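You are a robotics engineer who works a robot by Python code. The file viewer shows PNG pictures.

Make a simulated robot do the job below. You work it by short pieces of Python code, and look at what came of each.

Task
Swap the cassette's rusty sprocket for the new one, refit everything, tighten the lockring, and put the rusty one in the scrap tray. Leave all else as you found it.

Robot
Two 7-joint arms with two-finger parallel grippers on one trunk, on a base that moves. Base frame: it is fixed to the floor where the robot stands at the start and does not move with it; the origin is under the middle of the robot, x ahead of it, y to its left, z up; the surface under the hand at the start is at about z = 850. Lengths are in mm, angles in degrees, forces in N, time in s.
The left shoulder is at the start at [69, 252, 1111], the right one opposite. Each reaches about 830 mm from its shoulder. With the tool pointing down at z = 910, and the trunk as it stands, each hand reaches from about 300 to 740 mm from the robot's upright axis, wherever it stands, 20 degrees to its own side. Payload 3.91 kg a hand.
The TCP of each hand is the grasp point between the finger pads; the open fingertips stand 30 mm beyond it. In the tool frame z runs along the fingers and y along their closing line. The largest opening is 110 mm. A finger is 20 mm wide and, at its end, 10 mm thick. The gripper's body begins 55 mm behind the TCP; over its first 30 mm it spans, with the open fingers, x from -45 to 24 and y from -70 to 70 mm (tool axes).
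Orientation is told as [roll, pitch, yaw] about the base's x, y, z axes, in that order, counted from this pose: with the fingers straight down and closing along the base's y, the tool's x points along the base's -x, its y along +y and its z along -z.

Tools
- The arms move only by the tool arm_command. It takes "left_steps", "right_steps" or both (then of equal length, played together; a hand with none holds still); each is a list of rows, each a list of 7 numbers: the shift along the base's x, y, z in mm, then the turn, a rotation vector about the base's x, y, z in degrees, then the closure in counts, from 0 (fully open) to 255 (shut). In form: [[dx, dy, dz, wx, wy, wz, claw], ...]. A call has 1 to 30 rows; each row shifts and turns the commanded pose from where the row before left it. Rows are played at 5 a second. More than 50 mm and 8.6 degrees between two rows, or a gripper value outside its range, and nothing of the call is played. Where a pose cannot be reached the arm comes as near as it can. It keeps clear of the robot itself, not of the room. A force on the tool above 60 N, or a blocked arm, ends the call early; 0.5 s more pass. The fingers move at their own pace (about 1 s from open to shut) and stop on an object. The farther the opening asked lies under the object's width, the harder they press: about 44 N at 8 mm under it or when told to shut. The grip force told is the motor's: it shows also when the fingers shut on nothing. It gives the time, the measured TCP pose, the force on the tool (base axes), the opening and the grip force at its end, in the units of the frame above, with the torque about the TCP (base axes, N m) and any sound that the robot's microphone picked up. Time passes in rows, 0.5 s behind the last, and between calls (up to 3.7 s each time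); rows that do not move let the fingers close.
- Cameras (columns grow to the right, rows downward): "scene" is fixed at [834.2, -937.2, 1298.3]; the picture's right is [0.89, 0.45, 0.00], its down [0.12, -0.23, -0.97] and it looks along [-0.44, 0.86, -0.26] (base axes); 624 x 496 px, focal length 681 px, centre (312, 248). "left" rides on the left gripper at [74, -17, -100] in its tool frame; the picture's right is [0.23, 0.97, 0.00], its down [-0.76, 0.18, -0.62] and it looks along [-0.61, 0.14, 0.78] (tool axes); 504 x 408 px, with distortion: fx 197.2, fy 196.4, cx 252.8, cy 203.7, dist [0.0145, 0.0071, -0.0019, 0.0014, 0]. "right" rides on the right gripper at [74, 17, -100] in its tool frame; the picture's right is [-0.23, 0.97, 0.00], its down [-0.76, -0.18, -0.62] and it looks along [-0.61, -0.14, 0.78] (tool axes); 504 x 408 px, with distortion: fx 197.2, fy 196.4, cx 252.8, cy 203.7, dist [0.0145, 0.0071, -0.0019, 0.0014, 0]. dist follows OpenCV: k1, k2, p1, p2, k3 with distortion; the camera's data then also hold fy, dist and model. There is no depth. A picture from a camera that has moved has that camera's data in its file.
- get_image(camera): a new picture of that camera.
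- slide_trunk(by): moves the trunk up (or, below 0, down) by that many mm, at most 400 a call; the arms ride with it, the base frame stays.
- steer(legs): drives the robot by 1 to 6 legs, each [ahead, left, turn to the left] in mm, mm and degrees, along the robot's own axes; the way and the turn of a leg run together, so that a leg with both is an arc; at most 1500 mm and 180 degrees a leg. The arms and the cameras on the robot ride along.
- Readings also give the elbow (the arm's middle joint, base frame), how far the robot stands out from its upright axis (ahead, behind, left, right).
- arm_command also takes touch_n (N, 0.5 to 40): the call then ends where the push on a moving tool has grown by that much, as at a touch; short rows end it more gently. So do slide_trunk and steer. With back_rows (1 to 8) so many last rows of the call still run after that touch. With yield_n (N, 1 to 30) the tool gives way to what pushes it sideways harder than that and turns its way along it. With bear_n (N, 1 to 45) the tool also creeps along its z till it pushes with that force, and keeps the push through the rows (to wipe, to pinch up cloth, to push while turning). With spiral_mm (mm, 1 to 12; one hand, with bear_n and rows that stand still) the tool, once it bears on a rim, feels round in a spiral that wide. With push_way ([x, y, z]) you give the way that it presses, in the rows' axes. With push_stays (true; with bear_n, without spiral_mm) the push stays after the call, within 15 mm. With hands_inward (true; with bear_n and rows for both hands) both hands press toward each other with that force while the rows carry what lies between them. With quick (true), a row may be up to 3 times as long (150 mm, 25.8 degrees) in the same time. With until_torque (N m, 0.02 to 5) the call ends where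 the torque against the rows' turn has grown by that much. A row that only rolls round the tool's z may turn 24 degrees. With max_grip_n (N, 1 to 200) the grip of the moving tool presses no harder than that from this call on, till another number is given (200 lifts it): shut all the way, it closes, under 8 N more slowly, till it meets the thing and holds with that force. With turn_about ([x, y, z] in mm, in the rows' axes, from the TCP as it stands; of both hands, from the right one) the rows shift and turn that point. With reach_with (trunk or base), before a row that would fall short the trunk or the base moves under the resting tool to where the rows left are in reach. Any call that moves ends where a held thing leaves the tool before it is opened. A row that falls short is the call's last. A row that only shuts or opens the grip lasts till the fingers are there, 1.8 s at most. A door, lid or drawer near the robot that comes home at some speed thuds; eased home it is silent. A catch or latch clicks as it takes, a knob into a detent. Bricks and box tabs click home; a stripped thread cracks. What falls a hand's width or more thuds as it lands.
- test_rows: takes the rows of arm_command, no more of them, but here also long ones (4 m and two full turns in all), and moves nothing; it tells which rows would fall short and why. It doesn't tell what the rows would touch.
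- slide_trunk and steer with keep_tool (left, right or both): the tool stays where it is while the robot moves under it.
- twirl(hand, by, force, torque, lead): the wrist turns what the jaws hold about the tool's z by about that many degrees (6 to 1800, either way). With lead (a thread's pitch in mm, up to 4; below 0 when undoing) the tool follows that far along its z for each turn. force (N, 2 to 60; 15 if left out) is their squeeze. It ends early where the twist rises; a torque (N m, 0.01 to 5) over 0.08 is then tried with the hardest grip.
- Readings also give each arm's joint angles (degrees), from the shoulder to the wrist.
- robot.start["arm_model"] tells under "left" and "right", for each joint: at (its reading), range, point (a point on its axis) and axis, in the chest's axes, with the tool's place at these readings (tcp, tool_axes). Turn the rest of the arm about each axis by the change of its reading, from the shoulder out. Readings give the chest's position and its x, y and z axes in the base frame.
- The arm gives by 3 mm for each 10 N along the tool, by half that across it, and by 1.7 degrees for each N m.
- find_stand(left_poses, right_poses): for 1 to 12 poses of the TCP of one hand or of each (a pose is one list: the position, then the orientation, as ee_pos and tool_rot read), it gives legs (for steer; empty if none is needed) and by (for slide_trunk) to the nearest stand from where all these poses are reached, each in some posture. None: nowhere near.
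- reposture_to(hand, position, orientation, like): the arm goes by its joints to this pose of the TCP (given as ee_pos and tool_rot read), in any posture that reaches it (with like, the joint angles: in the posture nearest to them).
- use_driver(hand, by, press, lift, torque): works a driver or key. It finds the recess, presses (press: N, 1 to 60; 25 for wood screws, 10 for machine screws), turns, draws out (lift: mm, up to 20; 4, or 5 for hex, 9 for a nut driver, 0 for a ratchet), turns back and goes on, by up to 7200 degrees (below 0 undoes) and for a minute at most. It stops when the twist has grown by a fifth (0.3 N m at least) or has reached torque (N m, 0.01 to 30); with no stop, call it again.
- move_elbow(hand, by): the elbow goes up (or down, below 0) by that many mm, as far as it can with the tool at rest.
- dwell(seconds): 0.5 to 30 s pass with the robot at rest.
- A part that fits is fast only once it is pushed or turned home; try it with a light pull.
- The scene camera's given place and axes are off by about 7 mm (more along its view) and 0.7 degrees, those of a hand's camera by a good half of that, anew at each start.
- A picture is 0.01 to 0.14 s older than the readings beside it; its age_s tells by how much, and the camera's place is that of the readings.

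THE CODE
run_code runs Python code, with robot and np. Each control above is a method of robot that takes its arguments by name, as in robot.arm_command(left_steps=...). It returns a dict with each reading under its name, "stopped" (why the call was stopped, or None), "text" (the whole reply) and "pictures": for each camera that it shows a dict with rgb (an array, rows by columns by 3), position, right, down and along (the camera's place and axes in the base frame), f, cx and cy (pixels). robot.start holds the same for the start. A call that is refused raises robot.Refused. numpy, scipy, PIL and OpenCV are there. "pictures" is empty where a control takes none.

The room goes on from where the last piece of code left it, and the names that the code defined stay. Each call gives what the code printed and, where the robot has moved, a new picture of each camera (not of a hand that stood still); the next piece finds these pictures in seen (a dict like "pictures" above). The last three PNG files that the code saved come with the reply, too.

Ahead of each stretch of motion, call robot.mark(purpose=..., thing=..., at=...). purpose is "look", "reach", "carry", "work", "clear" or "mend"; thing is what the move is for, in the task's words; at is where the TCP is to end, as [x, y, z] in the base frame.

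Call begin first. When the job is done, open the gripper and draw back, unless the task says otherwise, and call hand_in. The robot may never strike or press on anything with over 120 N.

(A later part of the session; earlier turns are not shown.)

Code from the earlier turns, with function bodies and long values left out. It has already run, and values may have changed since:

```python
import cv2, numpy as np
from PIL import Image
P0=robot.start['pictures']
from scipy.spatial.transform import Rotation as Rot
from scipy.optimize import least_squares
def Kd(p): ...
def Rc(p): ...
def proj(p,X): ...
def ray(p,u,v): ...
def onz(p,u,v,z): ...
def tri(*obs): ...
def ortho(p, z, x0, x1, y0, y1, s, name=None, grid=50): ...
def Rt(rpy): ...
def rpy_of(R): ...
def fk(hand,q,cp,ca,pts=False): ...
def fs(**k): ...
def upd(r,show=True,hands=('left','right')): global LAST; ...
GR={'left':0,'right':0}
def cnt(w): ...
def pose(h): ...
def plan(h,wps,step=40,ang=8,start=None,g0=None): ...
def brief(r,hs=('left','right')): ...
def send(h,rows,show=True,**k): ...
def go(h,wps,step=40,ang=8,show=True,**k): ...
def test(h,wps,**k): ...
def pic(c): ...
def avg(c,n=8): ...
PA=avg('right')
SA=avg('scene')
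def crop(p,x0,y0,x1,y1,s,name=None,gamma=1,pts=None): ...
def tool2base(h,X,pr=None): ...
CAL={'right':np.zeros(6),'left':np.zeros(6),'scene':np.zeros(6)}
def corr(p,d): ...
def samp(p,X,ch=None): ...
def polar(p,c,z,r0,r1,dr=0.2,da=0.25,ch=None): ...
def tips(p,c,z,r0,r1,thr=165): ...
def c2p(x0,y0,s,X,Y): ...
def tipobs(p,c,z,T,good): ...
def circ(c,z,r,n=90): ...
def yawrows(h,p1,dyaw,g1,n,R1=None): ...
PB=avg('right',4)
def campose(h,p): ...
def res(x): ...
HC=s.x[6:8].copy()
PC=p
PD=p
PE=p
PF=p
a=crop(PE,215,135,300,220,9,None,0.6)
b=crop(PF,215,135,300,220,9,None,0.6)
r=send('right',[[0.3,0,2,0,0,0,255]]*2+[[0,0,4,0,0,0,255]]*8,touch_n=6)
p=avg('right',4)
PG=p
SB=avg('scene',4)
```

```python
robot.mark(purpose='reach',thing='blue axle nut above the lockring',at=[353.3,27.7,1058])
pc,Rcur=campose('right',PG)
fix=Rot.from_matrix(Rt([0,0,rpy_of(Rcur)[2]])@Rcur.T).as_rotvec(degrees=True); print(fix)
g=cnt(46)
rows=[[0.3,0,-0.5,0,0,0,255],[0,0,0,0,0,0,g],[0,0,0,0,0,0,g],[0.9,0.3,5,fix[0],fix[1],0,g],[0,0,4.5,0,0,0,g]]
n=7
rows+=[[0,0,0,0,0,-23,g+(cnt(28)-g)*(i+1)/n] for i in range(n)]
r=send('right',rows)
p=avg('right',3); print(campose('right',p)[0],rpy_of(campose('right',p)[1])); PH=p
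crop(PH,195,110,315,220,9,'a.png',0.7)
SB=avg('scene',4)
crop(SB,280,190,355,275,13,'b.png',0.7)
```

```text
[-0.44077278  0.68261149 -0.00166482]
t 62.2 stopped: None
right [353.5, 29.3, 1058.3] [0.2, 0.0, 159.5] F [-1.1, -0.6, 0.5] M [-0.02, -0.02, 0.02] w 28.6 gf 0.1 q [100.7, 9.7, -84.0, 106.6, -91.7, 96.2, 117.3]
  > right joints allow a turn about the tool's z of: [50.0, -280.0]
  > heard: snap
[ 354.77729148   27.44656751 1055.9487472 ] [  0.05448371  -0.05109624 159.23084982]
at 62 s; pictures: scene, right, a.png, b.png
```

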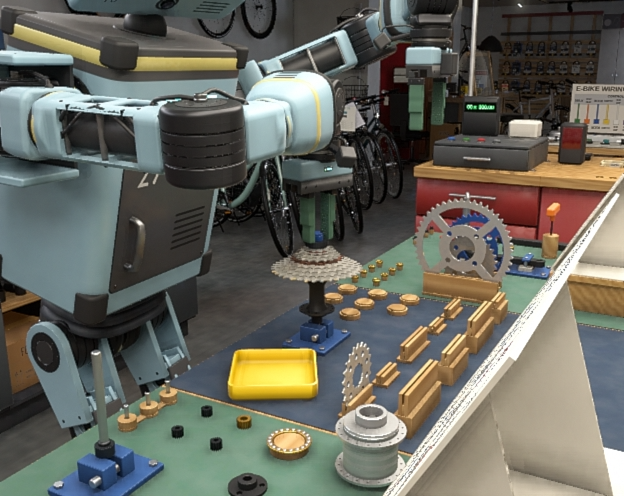

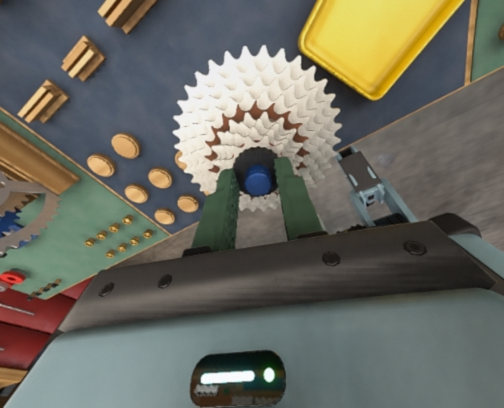

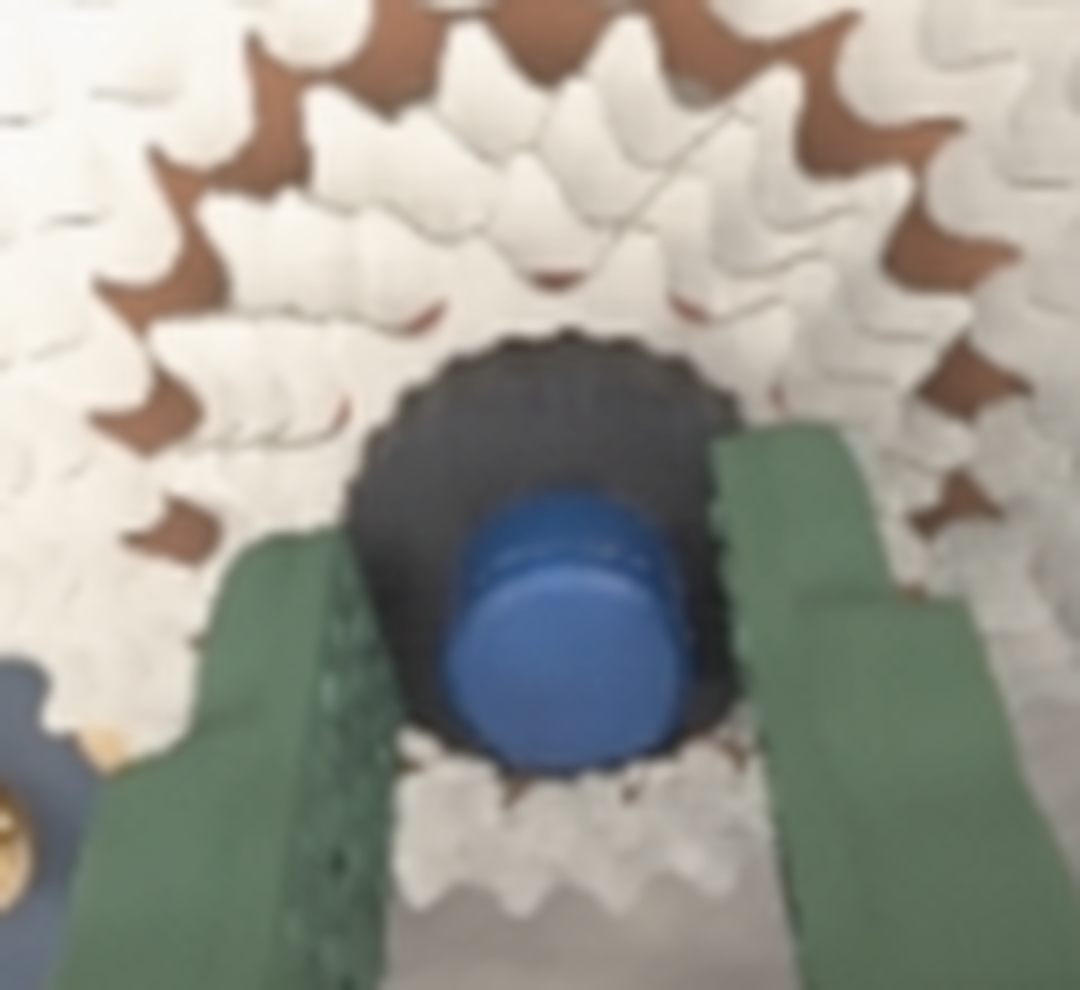

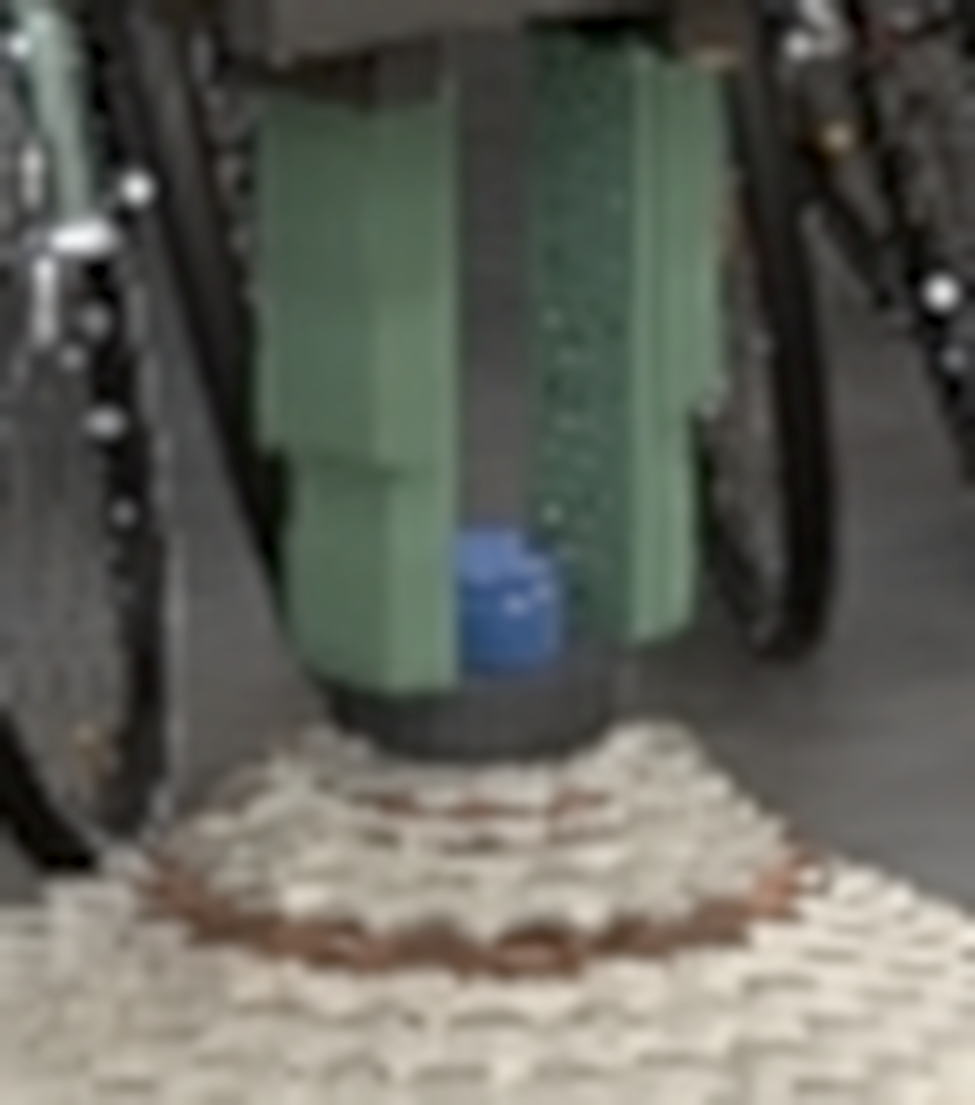

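```python
Z36,R36,PH36=980.9,75.33,3.03
def fingermask(h,p,X,w):
    # True where the point X is hidden by fingers/body (approx)
    tp,R=campose(h,p); q=corr(p,CAL[h]); c=(q['position']-tp)@R; Y=(np.atleast_2d(X)-tp)@R
    hid=np.zeros(len(Y),bool)
    for t in np.linspace(0.1,1,120):
        Z=c+(Y-c)*t
        hid|=(abs(Z[:,0])<13)&(Z[:,2]<33)&(abs(Z[:,1])>w/2-2)&(abs(Z[:,1])<w/2+np.where(Z[:,2]<15,24,14))
        hid|=(Z[:,2]<-52)&(Z[:,0]<27)
    return hid
def hubfix(h,p,w,dbg=False):
    q0=corr(p,CAL[h]); off=np.zeros(3); 
    for it in range(3):
        q=dict(q0); q['position']=q0['position']+off; obs=[]
        for k in range(36):
            a=np.radians(PH36+10*k); er=np.array([np.cos(a),np.sin(a),0]); et=np.array([-np.sin(a),np.cos(a),0]); c=np.r_[HC,Z36]
            if fingermask(h,p,[c+er*R36-off],w)[0]: continue
            rr=np.arange(R36-5,R36+5,0.1); v=samp(q,c+rr[:,None]*er,2)
            if np.isnan(v).any(): continue
            hi,lo=v[:15].mean(),v[-20:].mean()
            if hi-lo<45: continue
            j=np.where(v>(hi+lo)/2)[0][-1]; rt=rr[j]
            tt=np.arange(-5,5.01,0.1); u=samp(q,c+er*(rt-2.2)+tt[:,None]*et,2); ww=np.clip(u-(hi+lo)/2,0,None)
            if ww.sum()==0 or ww[0]>0 or ww[-1]>0: continue
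            obs.append((c+er*R36,proj(q,c+er*rt+et*(ww@tt/ww.sum()))[0],er))
        X=np.array([o[0] for o in obs]); U=np.array([o[1] for o in obs]); E=np.array([o[2] for o in obs])
        def f(x):
            qq=dict(q0); qq['position']=q0['position']+x[:3]
            return np.r_[((proj(qq,X+E*x[3])-U)/0.3).ravel(),x[3]/0.05,x[:3]/3]
        s_=least_squares(f,np.r_[off,0],loss='soft_l1'); off=s_.x[:3]
    tp,R=campose(h,p)
    if dbg: print(len(obs),'teeth, rms',np.sqrt(np.mean(s_.fun[:-4]**2)).round(2)*0.3,'off',off.round(2))
    q=dict(q0); q['position']=q0['position']+off
    return tp+off,R,q
for nm,p,w in (('A',PA,64),('B',PB,47),('C',PC,42),('D',PD,37),('E',PE,37),('F',PF,37),('G',PG,37),('H',PH,28)):
    t_,R_,q_=hubfix('right',p,w,True); print(nm,t_.round(2),rpy_of(R_).round(2))
```

```text
31 teeth, rms 0.159 off [-0.13  0.78  0.48]
A [ 352.33   29.4  1095.41] [ 0.13 -0.13 -0.24]
24 teeth, rms 0.132 off [-0.   -0.89  0.98]
B [ 351.18   28.53 1063.66] [ -0.09  -0.2  179.87]
22 teeth, rms 0.237 off [-0.76 -0.51  0.21]
C [ 352.9    27.09 1046.4 ] [ -0.15  -0.27 179.89]
19 teeth, rms 0.20400000000000001 off [-0.36 -0.21  1.25]
D [ 353.15   27.21 1046.52] [  -0.14   -0.18 -135.94]
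28 teeth, rms 0.252 off [-0.63  0.16  1.11]
E [ 353.21   28.03 1046.82] [-0.07 -0.45 71.  ]
28 teeth, rms 0.222 off [0.47 0.55 0.35]
F [ 352.53   27.95 1049.06] [  0.81  -0.26 -39.5 ]
28 teeth, rms 0.24 off [0.46 0.58 0.24]
G [ 352.55   27.95 1049.03] [  0.77  -0.25 -39.5 ]
22 teeth, rms 0.126 off [0.62 0.48 2.3 ]
H [ 355.4    27.92 1058.25] [  0.05  -0.05 159.23]
at 62 s; pictures: none, as the robot has not moved
```

```python
robot.mark(purpose='work',thing='blue axle nut above the lockring',at=[353.3,27.7,1057.5])
r=send('right',[[-2.0,-0.2,-0.8,0,0,0,cnt(28)],[0,0,0,0,0,0,255],[0,0,0,0,0,0,255]])
r=send('right',[[0,0,0,0,0,2,255]]*3,until_torque=0.8)
p=pic('right'); t_,R_,q_=hubfix('right',p,19,True); print(t_.round(2),rpy_of(R_).round(2)); PI=p
crop(p,195,110,315,220,9,'a.png',0.7);
```

```text
t 63.0 stopped: None
right [352.6, 27.8, 1057.0] [-0.1, 0.1, 159.9] F [0.4, 1.2, 2.5] M [0.02, 0.0, 0.0] w 17.6 gf 44.0 q [100.6, 9.8, -84.0, 107.1, -91.8, 96.2, 117.1]
  > left_mean force: [-0.31, -0.24, -0.45]
  > right_mean force: [1.67, 1.26, 3.21]
  > right joints allow a turn about the tool's z of: [50.0, -290.0]
t 63.9 stopped: None
right [352.6, 27.8, 1057.0] [-0.1, 0.2, 165.4] F [1.7, 1.6, 2.3] M [-0.1, 0.05, -0.1] w 17.6 gf 43.2 q [100.7, 9.9, -84.0, 107.2, -91.9, 96.1, 111.6]
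  > right joints allow a turn about the tool's z of: [60.0, -280.0]
22 teeth, rms 0.195 off [0.22 0.75 1.9 ]
[ 354.03   27.22 1058.3 ] [ -0.16   0.12 165.27]
at 64 s; pictures: scene, right, a.png
```

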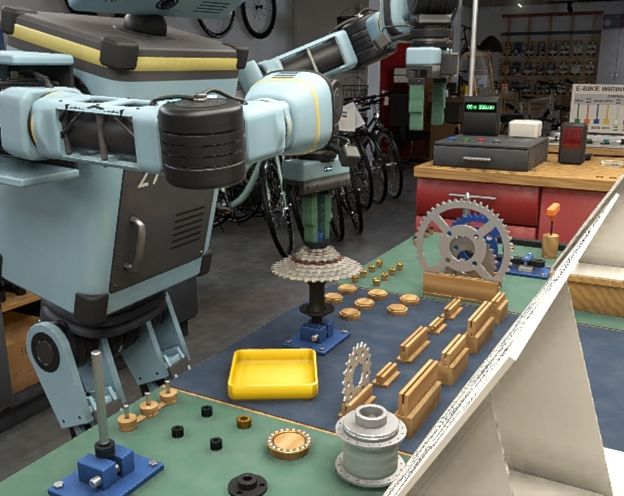

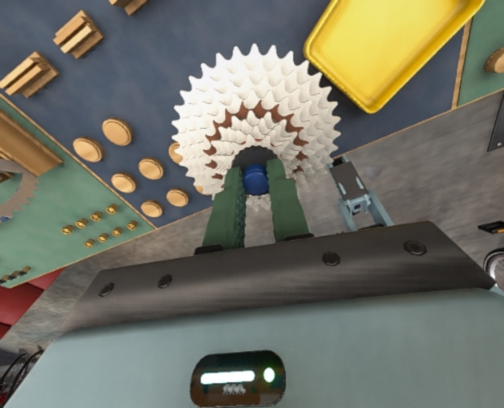

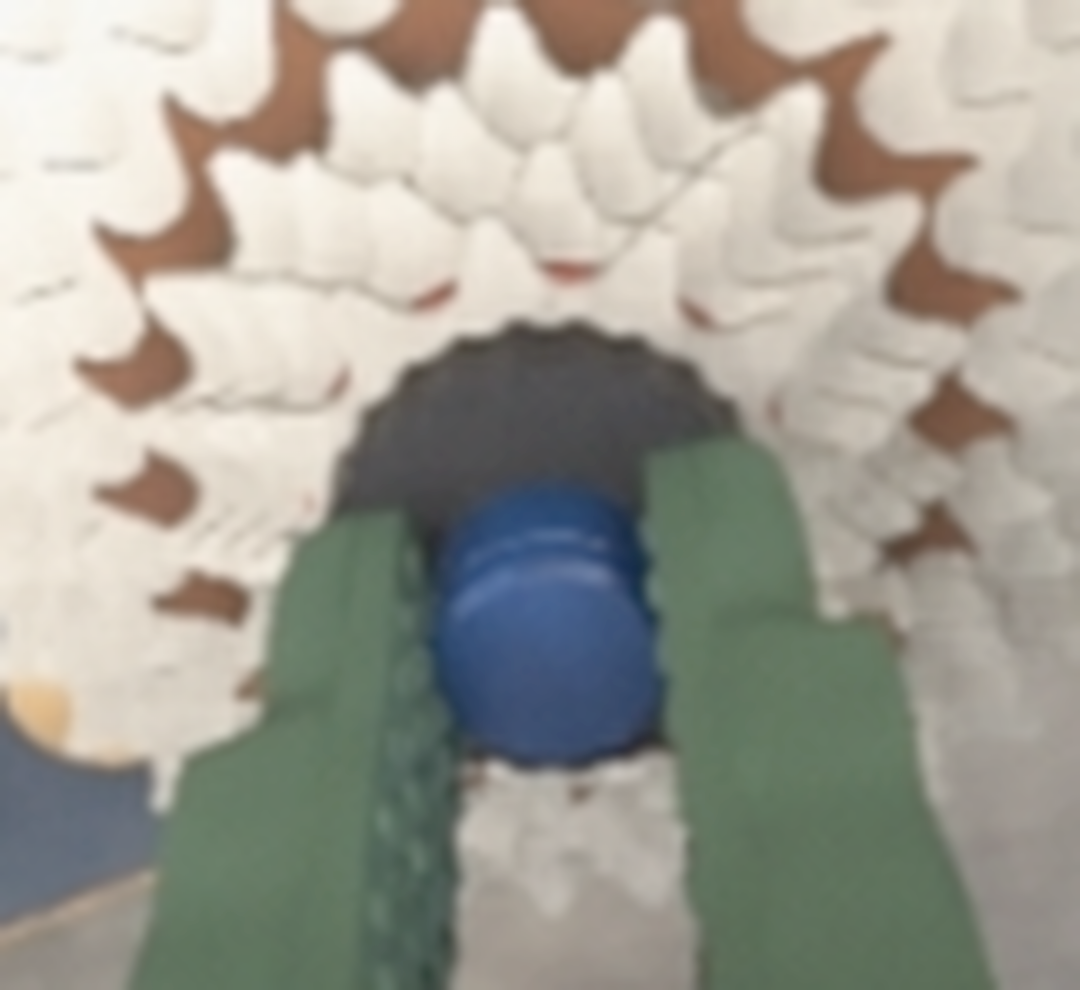

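```python
r=send('right',[[0,0,0.4,0,0,10,255]]+[[0,0,1.0*23/360,0,0,23,255]]*11+[[0,0,0,0,0,0,255]]*2,until_torque=0.6)
p=pic('right'); t_,R_,q_=hubfix('right',p,19,True); print(t_.round(2),rpy_of(R_).round(2)); PJ=p
r=send('right',[[0,0,1.5,0,0,0,255]]*5,touch_n=12)
p=pic('right'); t_,R_,q_=hubfix('right',p,19,True); print(t_.round(2),rpy_of(R_).round(2)); PK=p
crop(p,195,110,315,220,9,'a.png',0.7);
SB=avg('scene',4)
crop(SB,280,190,355,275,13,'b.png',0.7)
```

```text
t 66.7 stopped: None
right [352.1, 28.2, 1057.2] [-0.1, 0.0, 68.8] F [0.0, -0.2, 0.0] M [-0.02, 0.0, -0.02] w 17.6 gf 44.0 q [101.8, 9.8, -85.0, 107.0, -90.9, 95.1, -151.8]
  > left_mean force: [-0.09, -0.16, 0.16]
  > right_mean force: [0.78, -0.26, 0.16]
  > right joints allow a turn about the tool's z of: [320.0, -20.0]
  > heard: pop
26 teeth, rms 0.153 off [-0.41  0.99  1.09]
[ 352.77   27.56 1058.36] [-0.09  0.04 68.81]
t 68.0 stopped: None
right [351.1, 27.5, 1066.7] [-0.2, 0.0, 68.7] F [0.7, 0.2, 0.9] M [0.02, 0.0, -0.02] w 17.6 gf 44.2 q [102.4, 9.9, -84.4, 107.2, -90.2, 95.7, -151.5]
  > right joints allow a turn about the tool's z of: [320.0, -20.0]
26 teeth, rms 0.15 off [0.13 0.91 0.46]
[ 352.4    26.55 1065.54] [-0.03  0.03 68.55]
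at 68 s; pictures: scene, right, a.png, b.png
```

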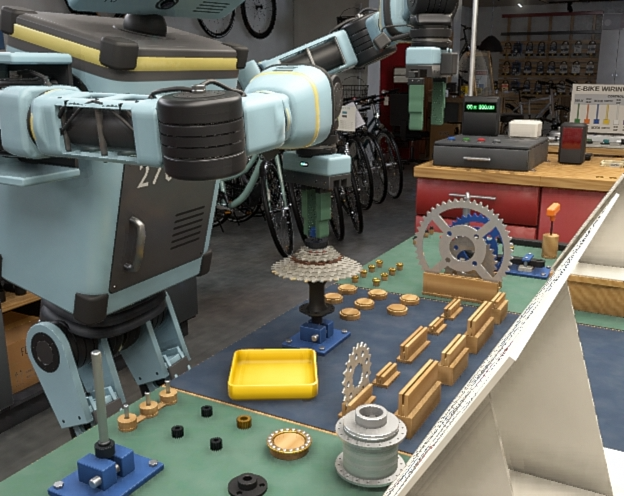

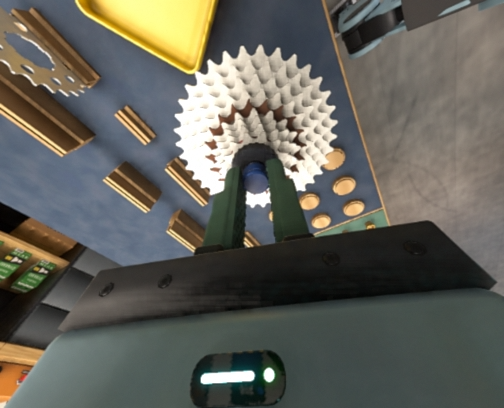

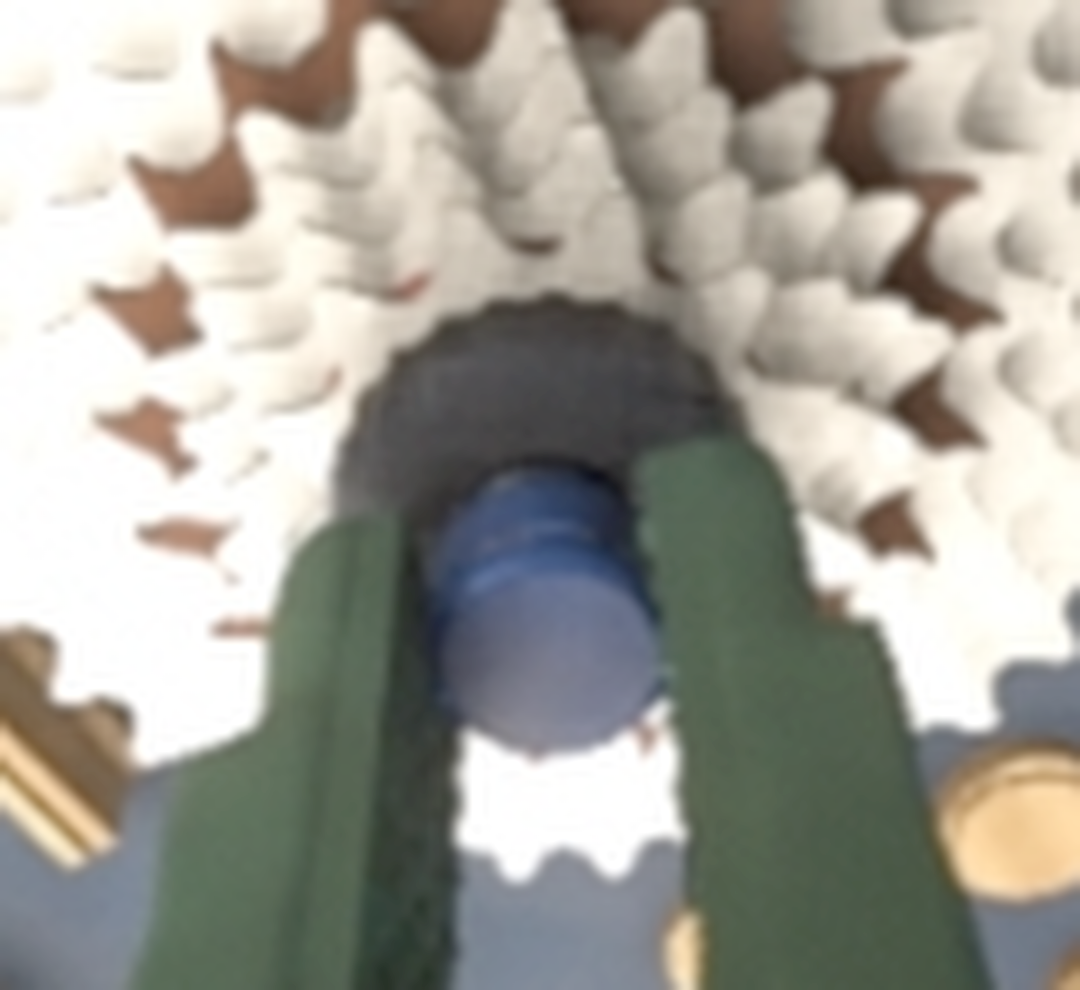

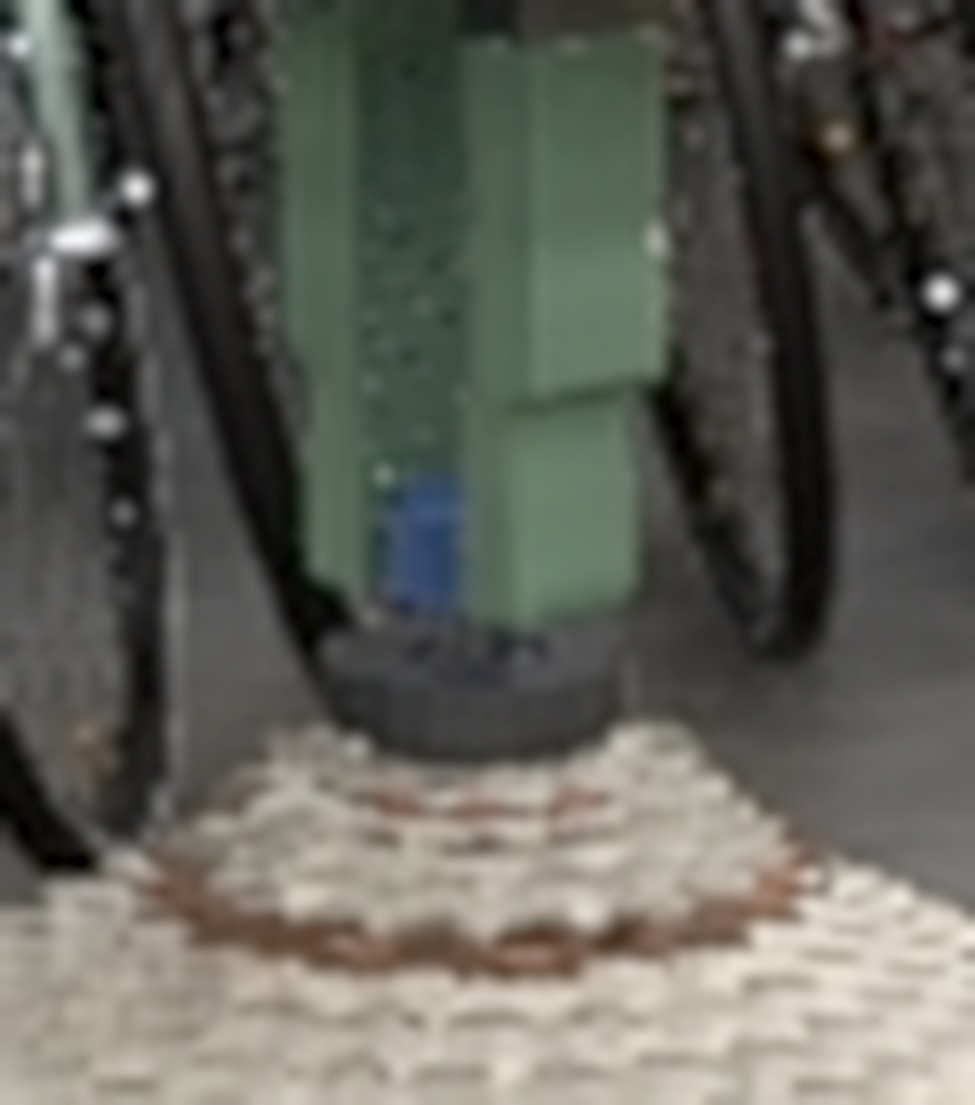

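```python
robot.mark(purpose='carry',thing='blue axle cap',at=[353,27,1095])
r=send('right',[[0.4,0.5,5,0,0,0,255]]+[[0,0,5,0,0,0,255]]*4,touch_n=8)
p=avg('right',3); t_,R_,q_=hubfix('right',p,19,True); print(t_.round(2),rpy_of(R_).round(2)); PL=p; qL=q_
Image.fromarray(np.hstack([crop(x,225,130,290,210,6,None,0.6) for x in (PI,PJ,PK,PL)])).save('a.png')
SB=avg('scene',4)
crop(SB,280,190,355,275,13,'b.png',0.7)
qF=hubfix('right',PF,37)[2]; qE=hubfix('right',PE,37)[2]; qD=hubfix('right',PD,37)[2]; qA=hubfix('right',PA,64)[2]; q0=hubfix('right',P0['right'],110,True)[2]
Image.fromarray(np.vstack([ortho(q,850,400,650,-250,150,2.2,None,grid=50) for q in (q0,qL)])).save('c.png')
```

```text
t 69.4 stopped: None
right [352.3, 28.1, 1090.6] [-0.2, 0.0, 68.7] F [0.3, 0.2, 0.9] M [0.01, 0.01, 0.0] w 17.6 gf 44.1 q [104.6, 9.5, -82.1, 106.4, -87.3, 97.6, -151.6]
  > right joints allow a turn about the tool's z of: [340.0, -20.0]
25 teeth, rms 0.144 off [-0.55  0.56  0.32]
[ 352.52   27.62 1091.54] [-0.1   0.   68.58]
18 teeth, rms 0.168 off [0.45 0.08 0.21]
at 69 s; pictures: scene, right, a.png, b.png, c.png
```

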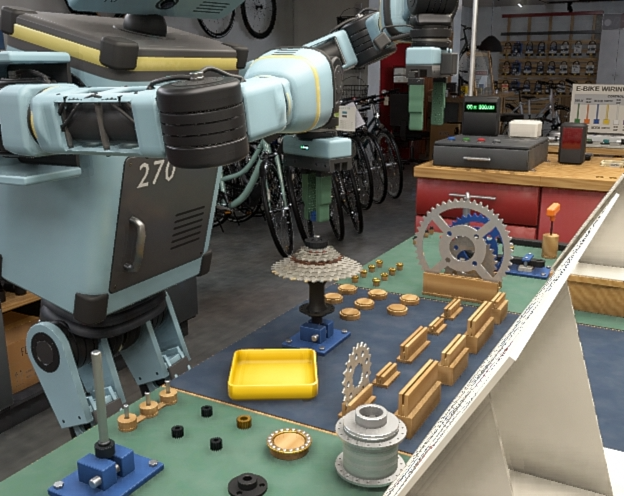

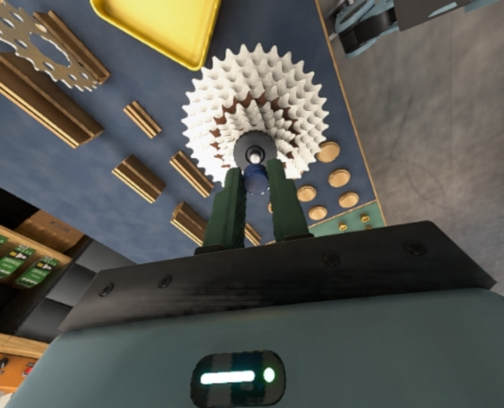

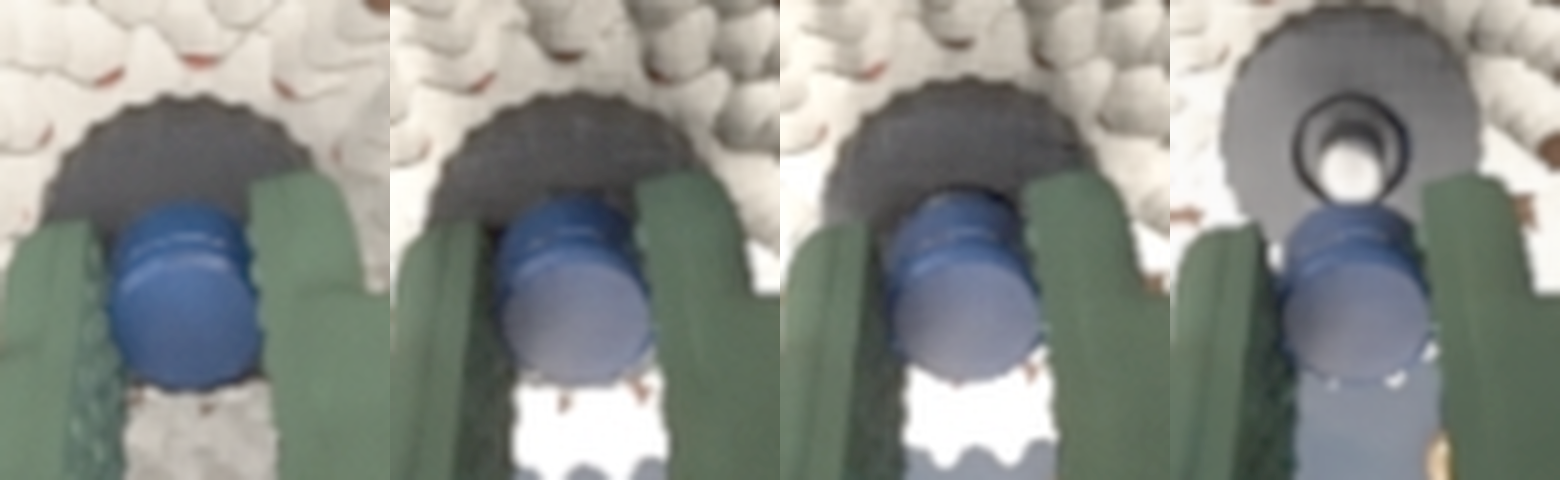

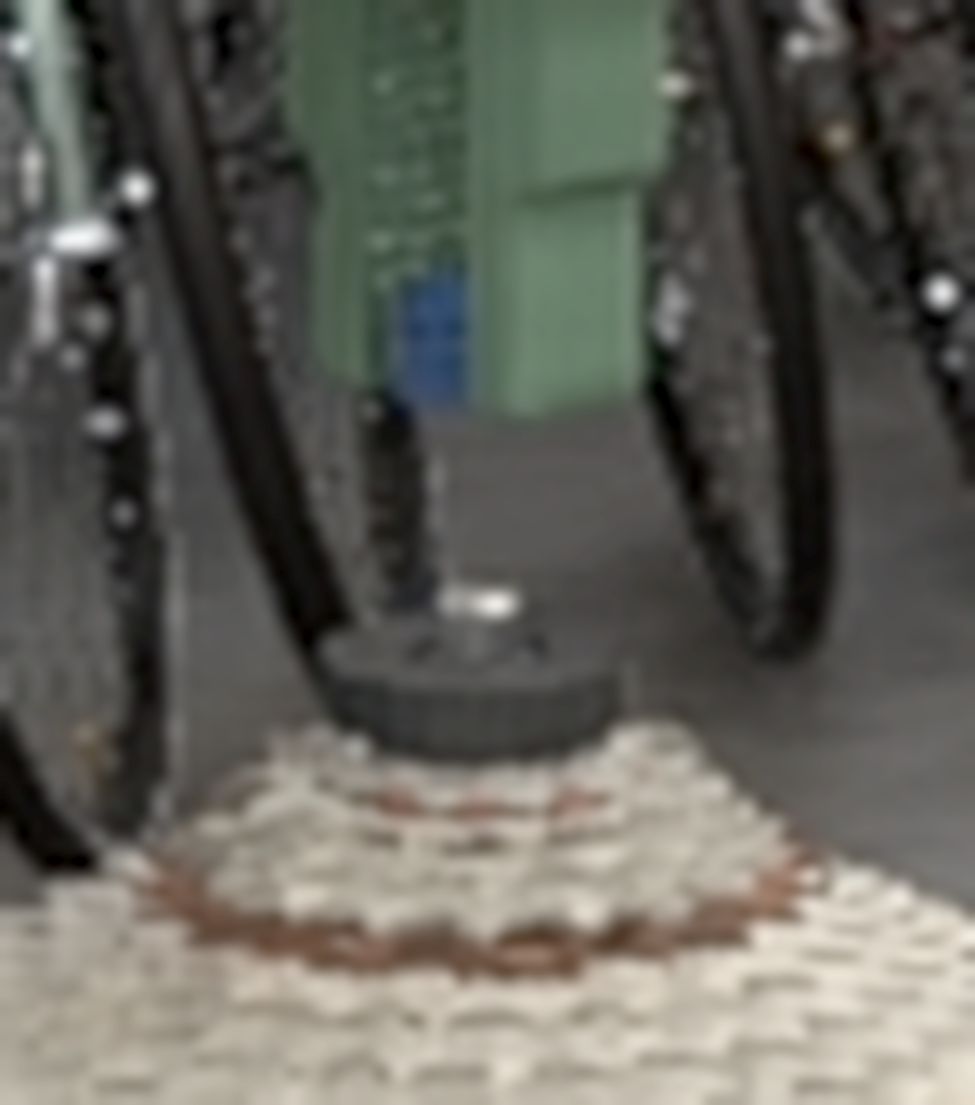

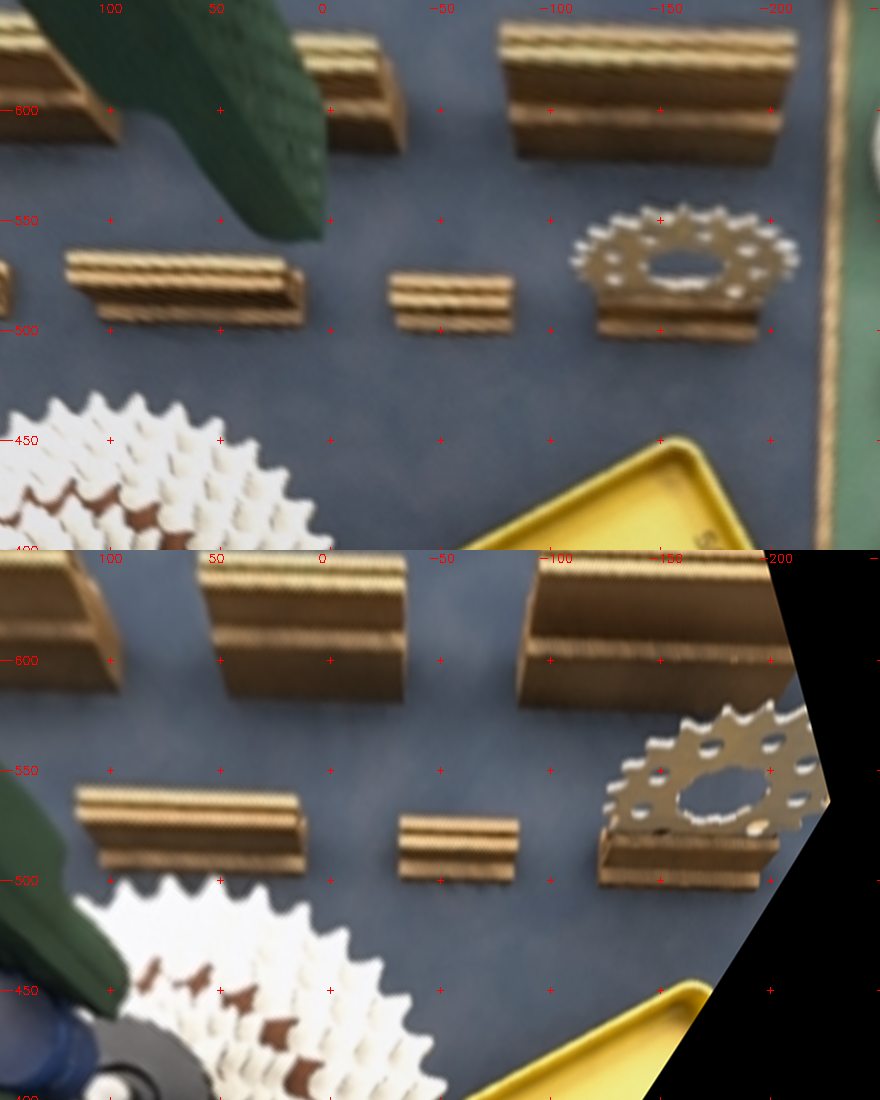

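```python
def both(L,Rr,show=True,**k):
    n=max(len(L),len(Rr))
    L=L+[[0,0,0,0,0,0,L[-1][6]]]*(n-len(L)); Rr=Rr+[[0,0,0,0,0,0,Rr[-1][6]]]*(n-len(Rr))
    if k.pop('test',False): return robot.test_rows(left_steps=L,right_steps=Rr)['text']
    r=robot.arm_command(left_steps=L,right_steps=Rr,**k); upd(r,False); GR['left']=L[-1][6]; GR['right']=Rr[-1][6]
    if show: brief(r)
    return r
Rr=plan('right',[([470,-12,1080],[0,0,30],255,5),([540,-36,1010],[0,0,3],255,4),([551,-40,960],[0,0,0],255,2),([551,-40,892],[0,0,0],255,4)],start=(t_,R_))
L=plan('left',[([455,225,1215],[0,0,-15],cnt(100),3),([400,125,1160],[0,0,-55],cnt(75),6),([356,35,1100],[0,0,-85],cnt(55),4),([353.2,27.7,1080],[0,0,-90],cnt(50),2)])
print(len(L),len(Rr),both(L,Rr,test=True))
print(robot.test_rows(left_steps=L)['text'],robot.test_rows(right_steps=Rr)['text'])
```

```text
15 15 every row is in reach
left hand would fall short: row 10, 11, 12, 13, 14, 15 (row 10: the arm would meet the other arm; short by 22.0 mm and 6.0 degrees; no clear posture reaches the last pose from here; it does with the base 100.0 mm ahead and 0.0 to the left; it does with the tool turned by [-30.0, 0.0, 0.0] degrees about the base axes; with reach_with the robot looks for a place from which the rows are in reach) every row is in reach
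at 69 s; pictures: scene
```

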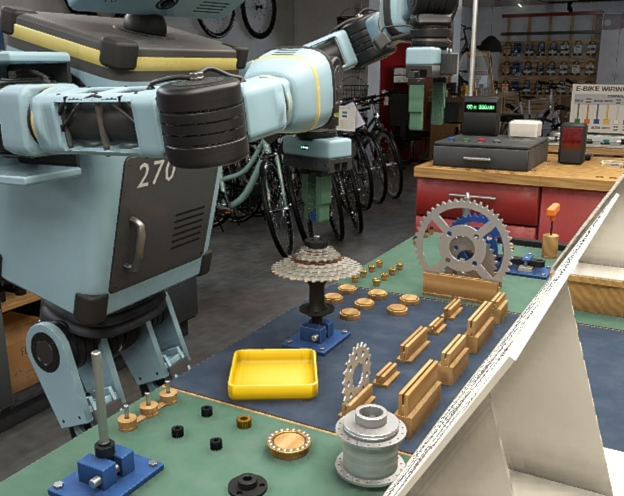

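```python
robot.mark(purpose='carry',thing='blue axle cap',at=[551,-40,880])
r=both(L,Rr)
pR=avg('right',3); pL=avg('left',4)
print(campose('right',pR)[0],campose('left',pL)[0])
t_,R_,q_=hubfix('left',pL,50,True); print(t_.round(2),rpy_of(R_).round(2)); LA=pL; RM=pR
crop(pL,165,105,355,255,7,'a.png',0.7,proj(q_,np.vstack([circ(HC,1026,19.2,40),circ(HC,1033,5,20)])))
crop(pR,0,0,504,280,3,'b.png',0.8)
```

```text
t 72.9 stopped: None
left [353.6, 26.8, 1081.3] [-0.1, -0.1, -90.2] F [0.8, 0.2, 0.4] M [0.01, -0.05, -0.01] w 50.0 gf 0.2 q [115.6, 19.5, -94.9, 114.4, 99.5, -84.5, 4.0]
right [551.7, -38.8, 890.1] [0.4, 0.0, 0.1] F [-0.6, 0.7, -0.4] M [-0.03, 0.01, -0.02] w 17.6 gf 43.7 q [89.0, 7.2, -92.1, 59.4, -100.9, 78.7, -126.6]
  > left joints allow a turn about the tool's z of: [170.0, -170.0]
  > right joints allow a turn about the tool's z of: [320.0, -40.0]
[550.99772558 -39.23564292 890.37630591] [ 355.8411075    26.76327349 1082.0461403 ]
29 teeth, rms 0.237 off [-1.45  0.51 -1.14]
[ 354.39   27.27 1080.91] [ -0.1    0.04 -89.97]
at 73 s; pictures: scene, right, left, a.png, b.png
```

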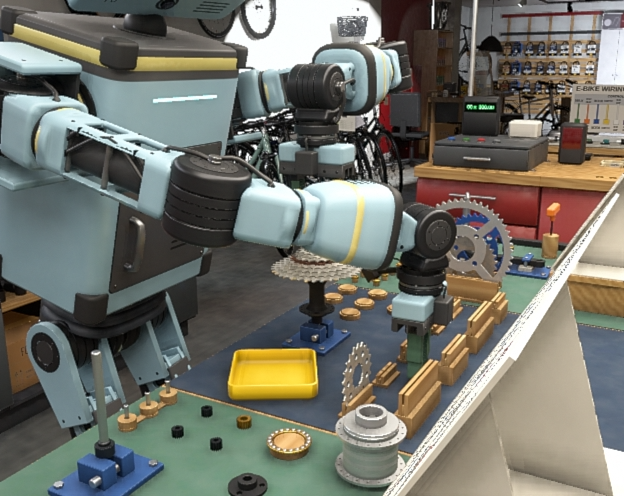

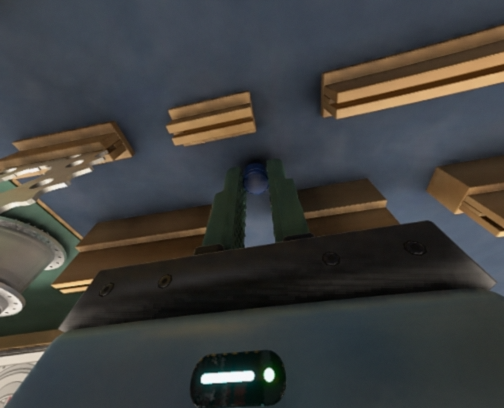

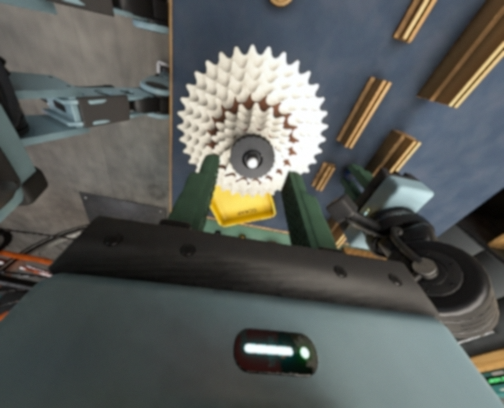

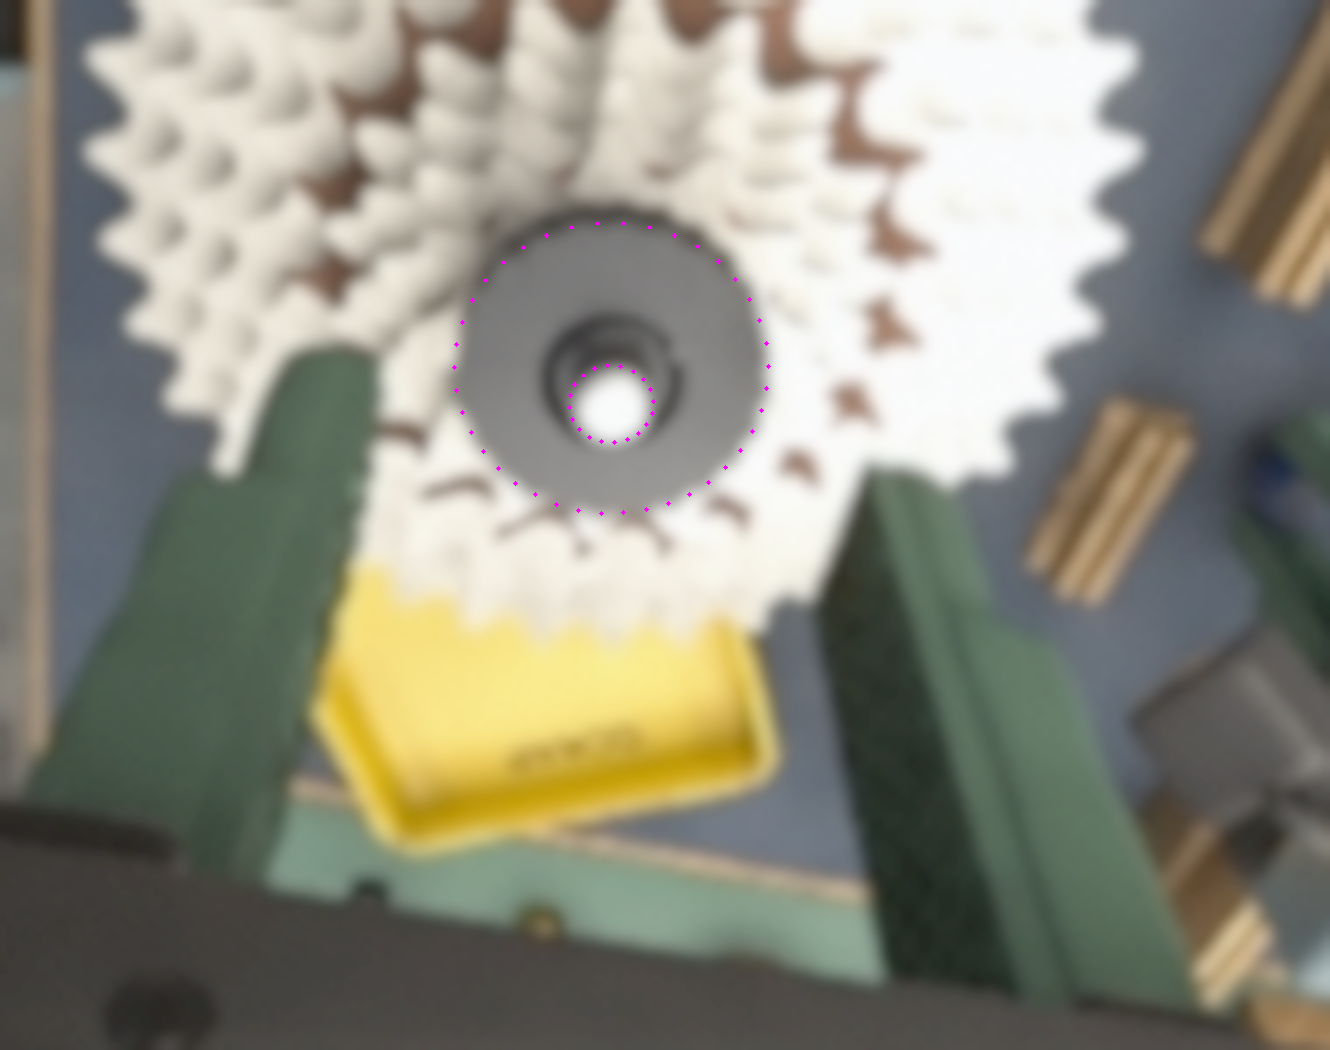

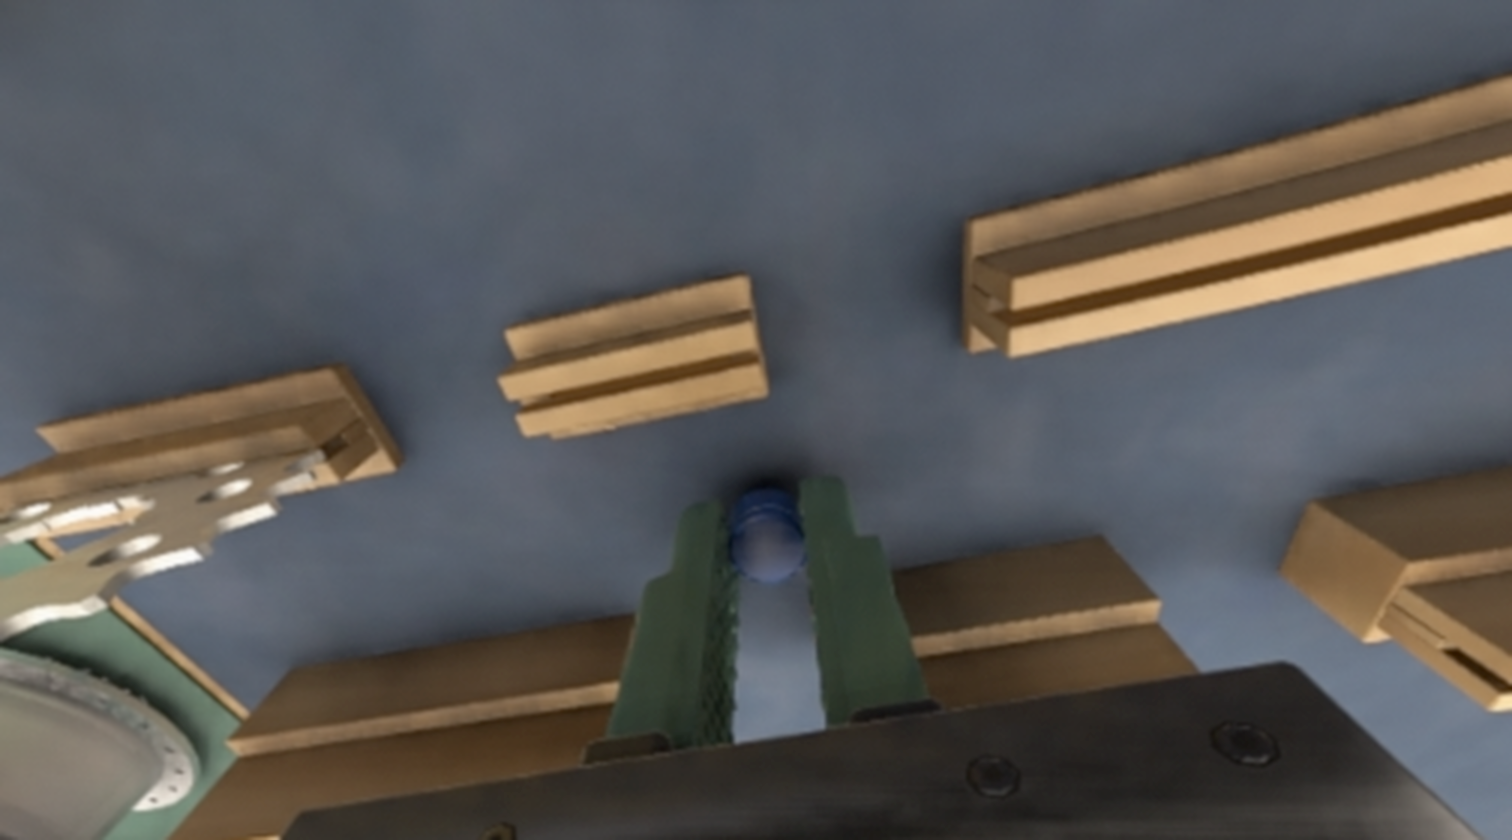

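```python
r=send('right',[[0,0,-3,0,0,0,255]]*2+[[0,0,-1.2,0,0,0,255]]*8,touch_n=2.5)
pR=pic('right'); print(campose('right',pR)[0]); CAPPOSE=campose('right',pR); CAPPIC=pR
crop(pR,205,130,305,220,9,'a.png',0.6)
crop(P0['left'],60,125,420,275,4,'b.png',0.6);
```

```text
t 75.1 stopped: stopped in row 9 (right hand): the force on the tool changed by as much as was asked; the commanded pose now lies on the row's line, as far along as the tool got
right [550.7, -40.0, 881.4] [0.4, 0.0, 0.1] F [0.8, -1.3, 1.1] M [-0.03, 0.01, -0.02] w 17.6 gf 43.7 q [88.2, 6.9, -92.4, 58.5, -101.2, 77.9, -127.0]
  > right joints allow a turn about the tool's z of: [320.0, -40.0]
  > stopped in row 9 (right hand): the force on the tool changed by as much as was asked; the commanded pose now lies on the row's line, as far along as the tool got
[551.27826323 -40.55509977 880.73125288]
at 75 s; pictures: scene, right, a.png, b.png
```

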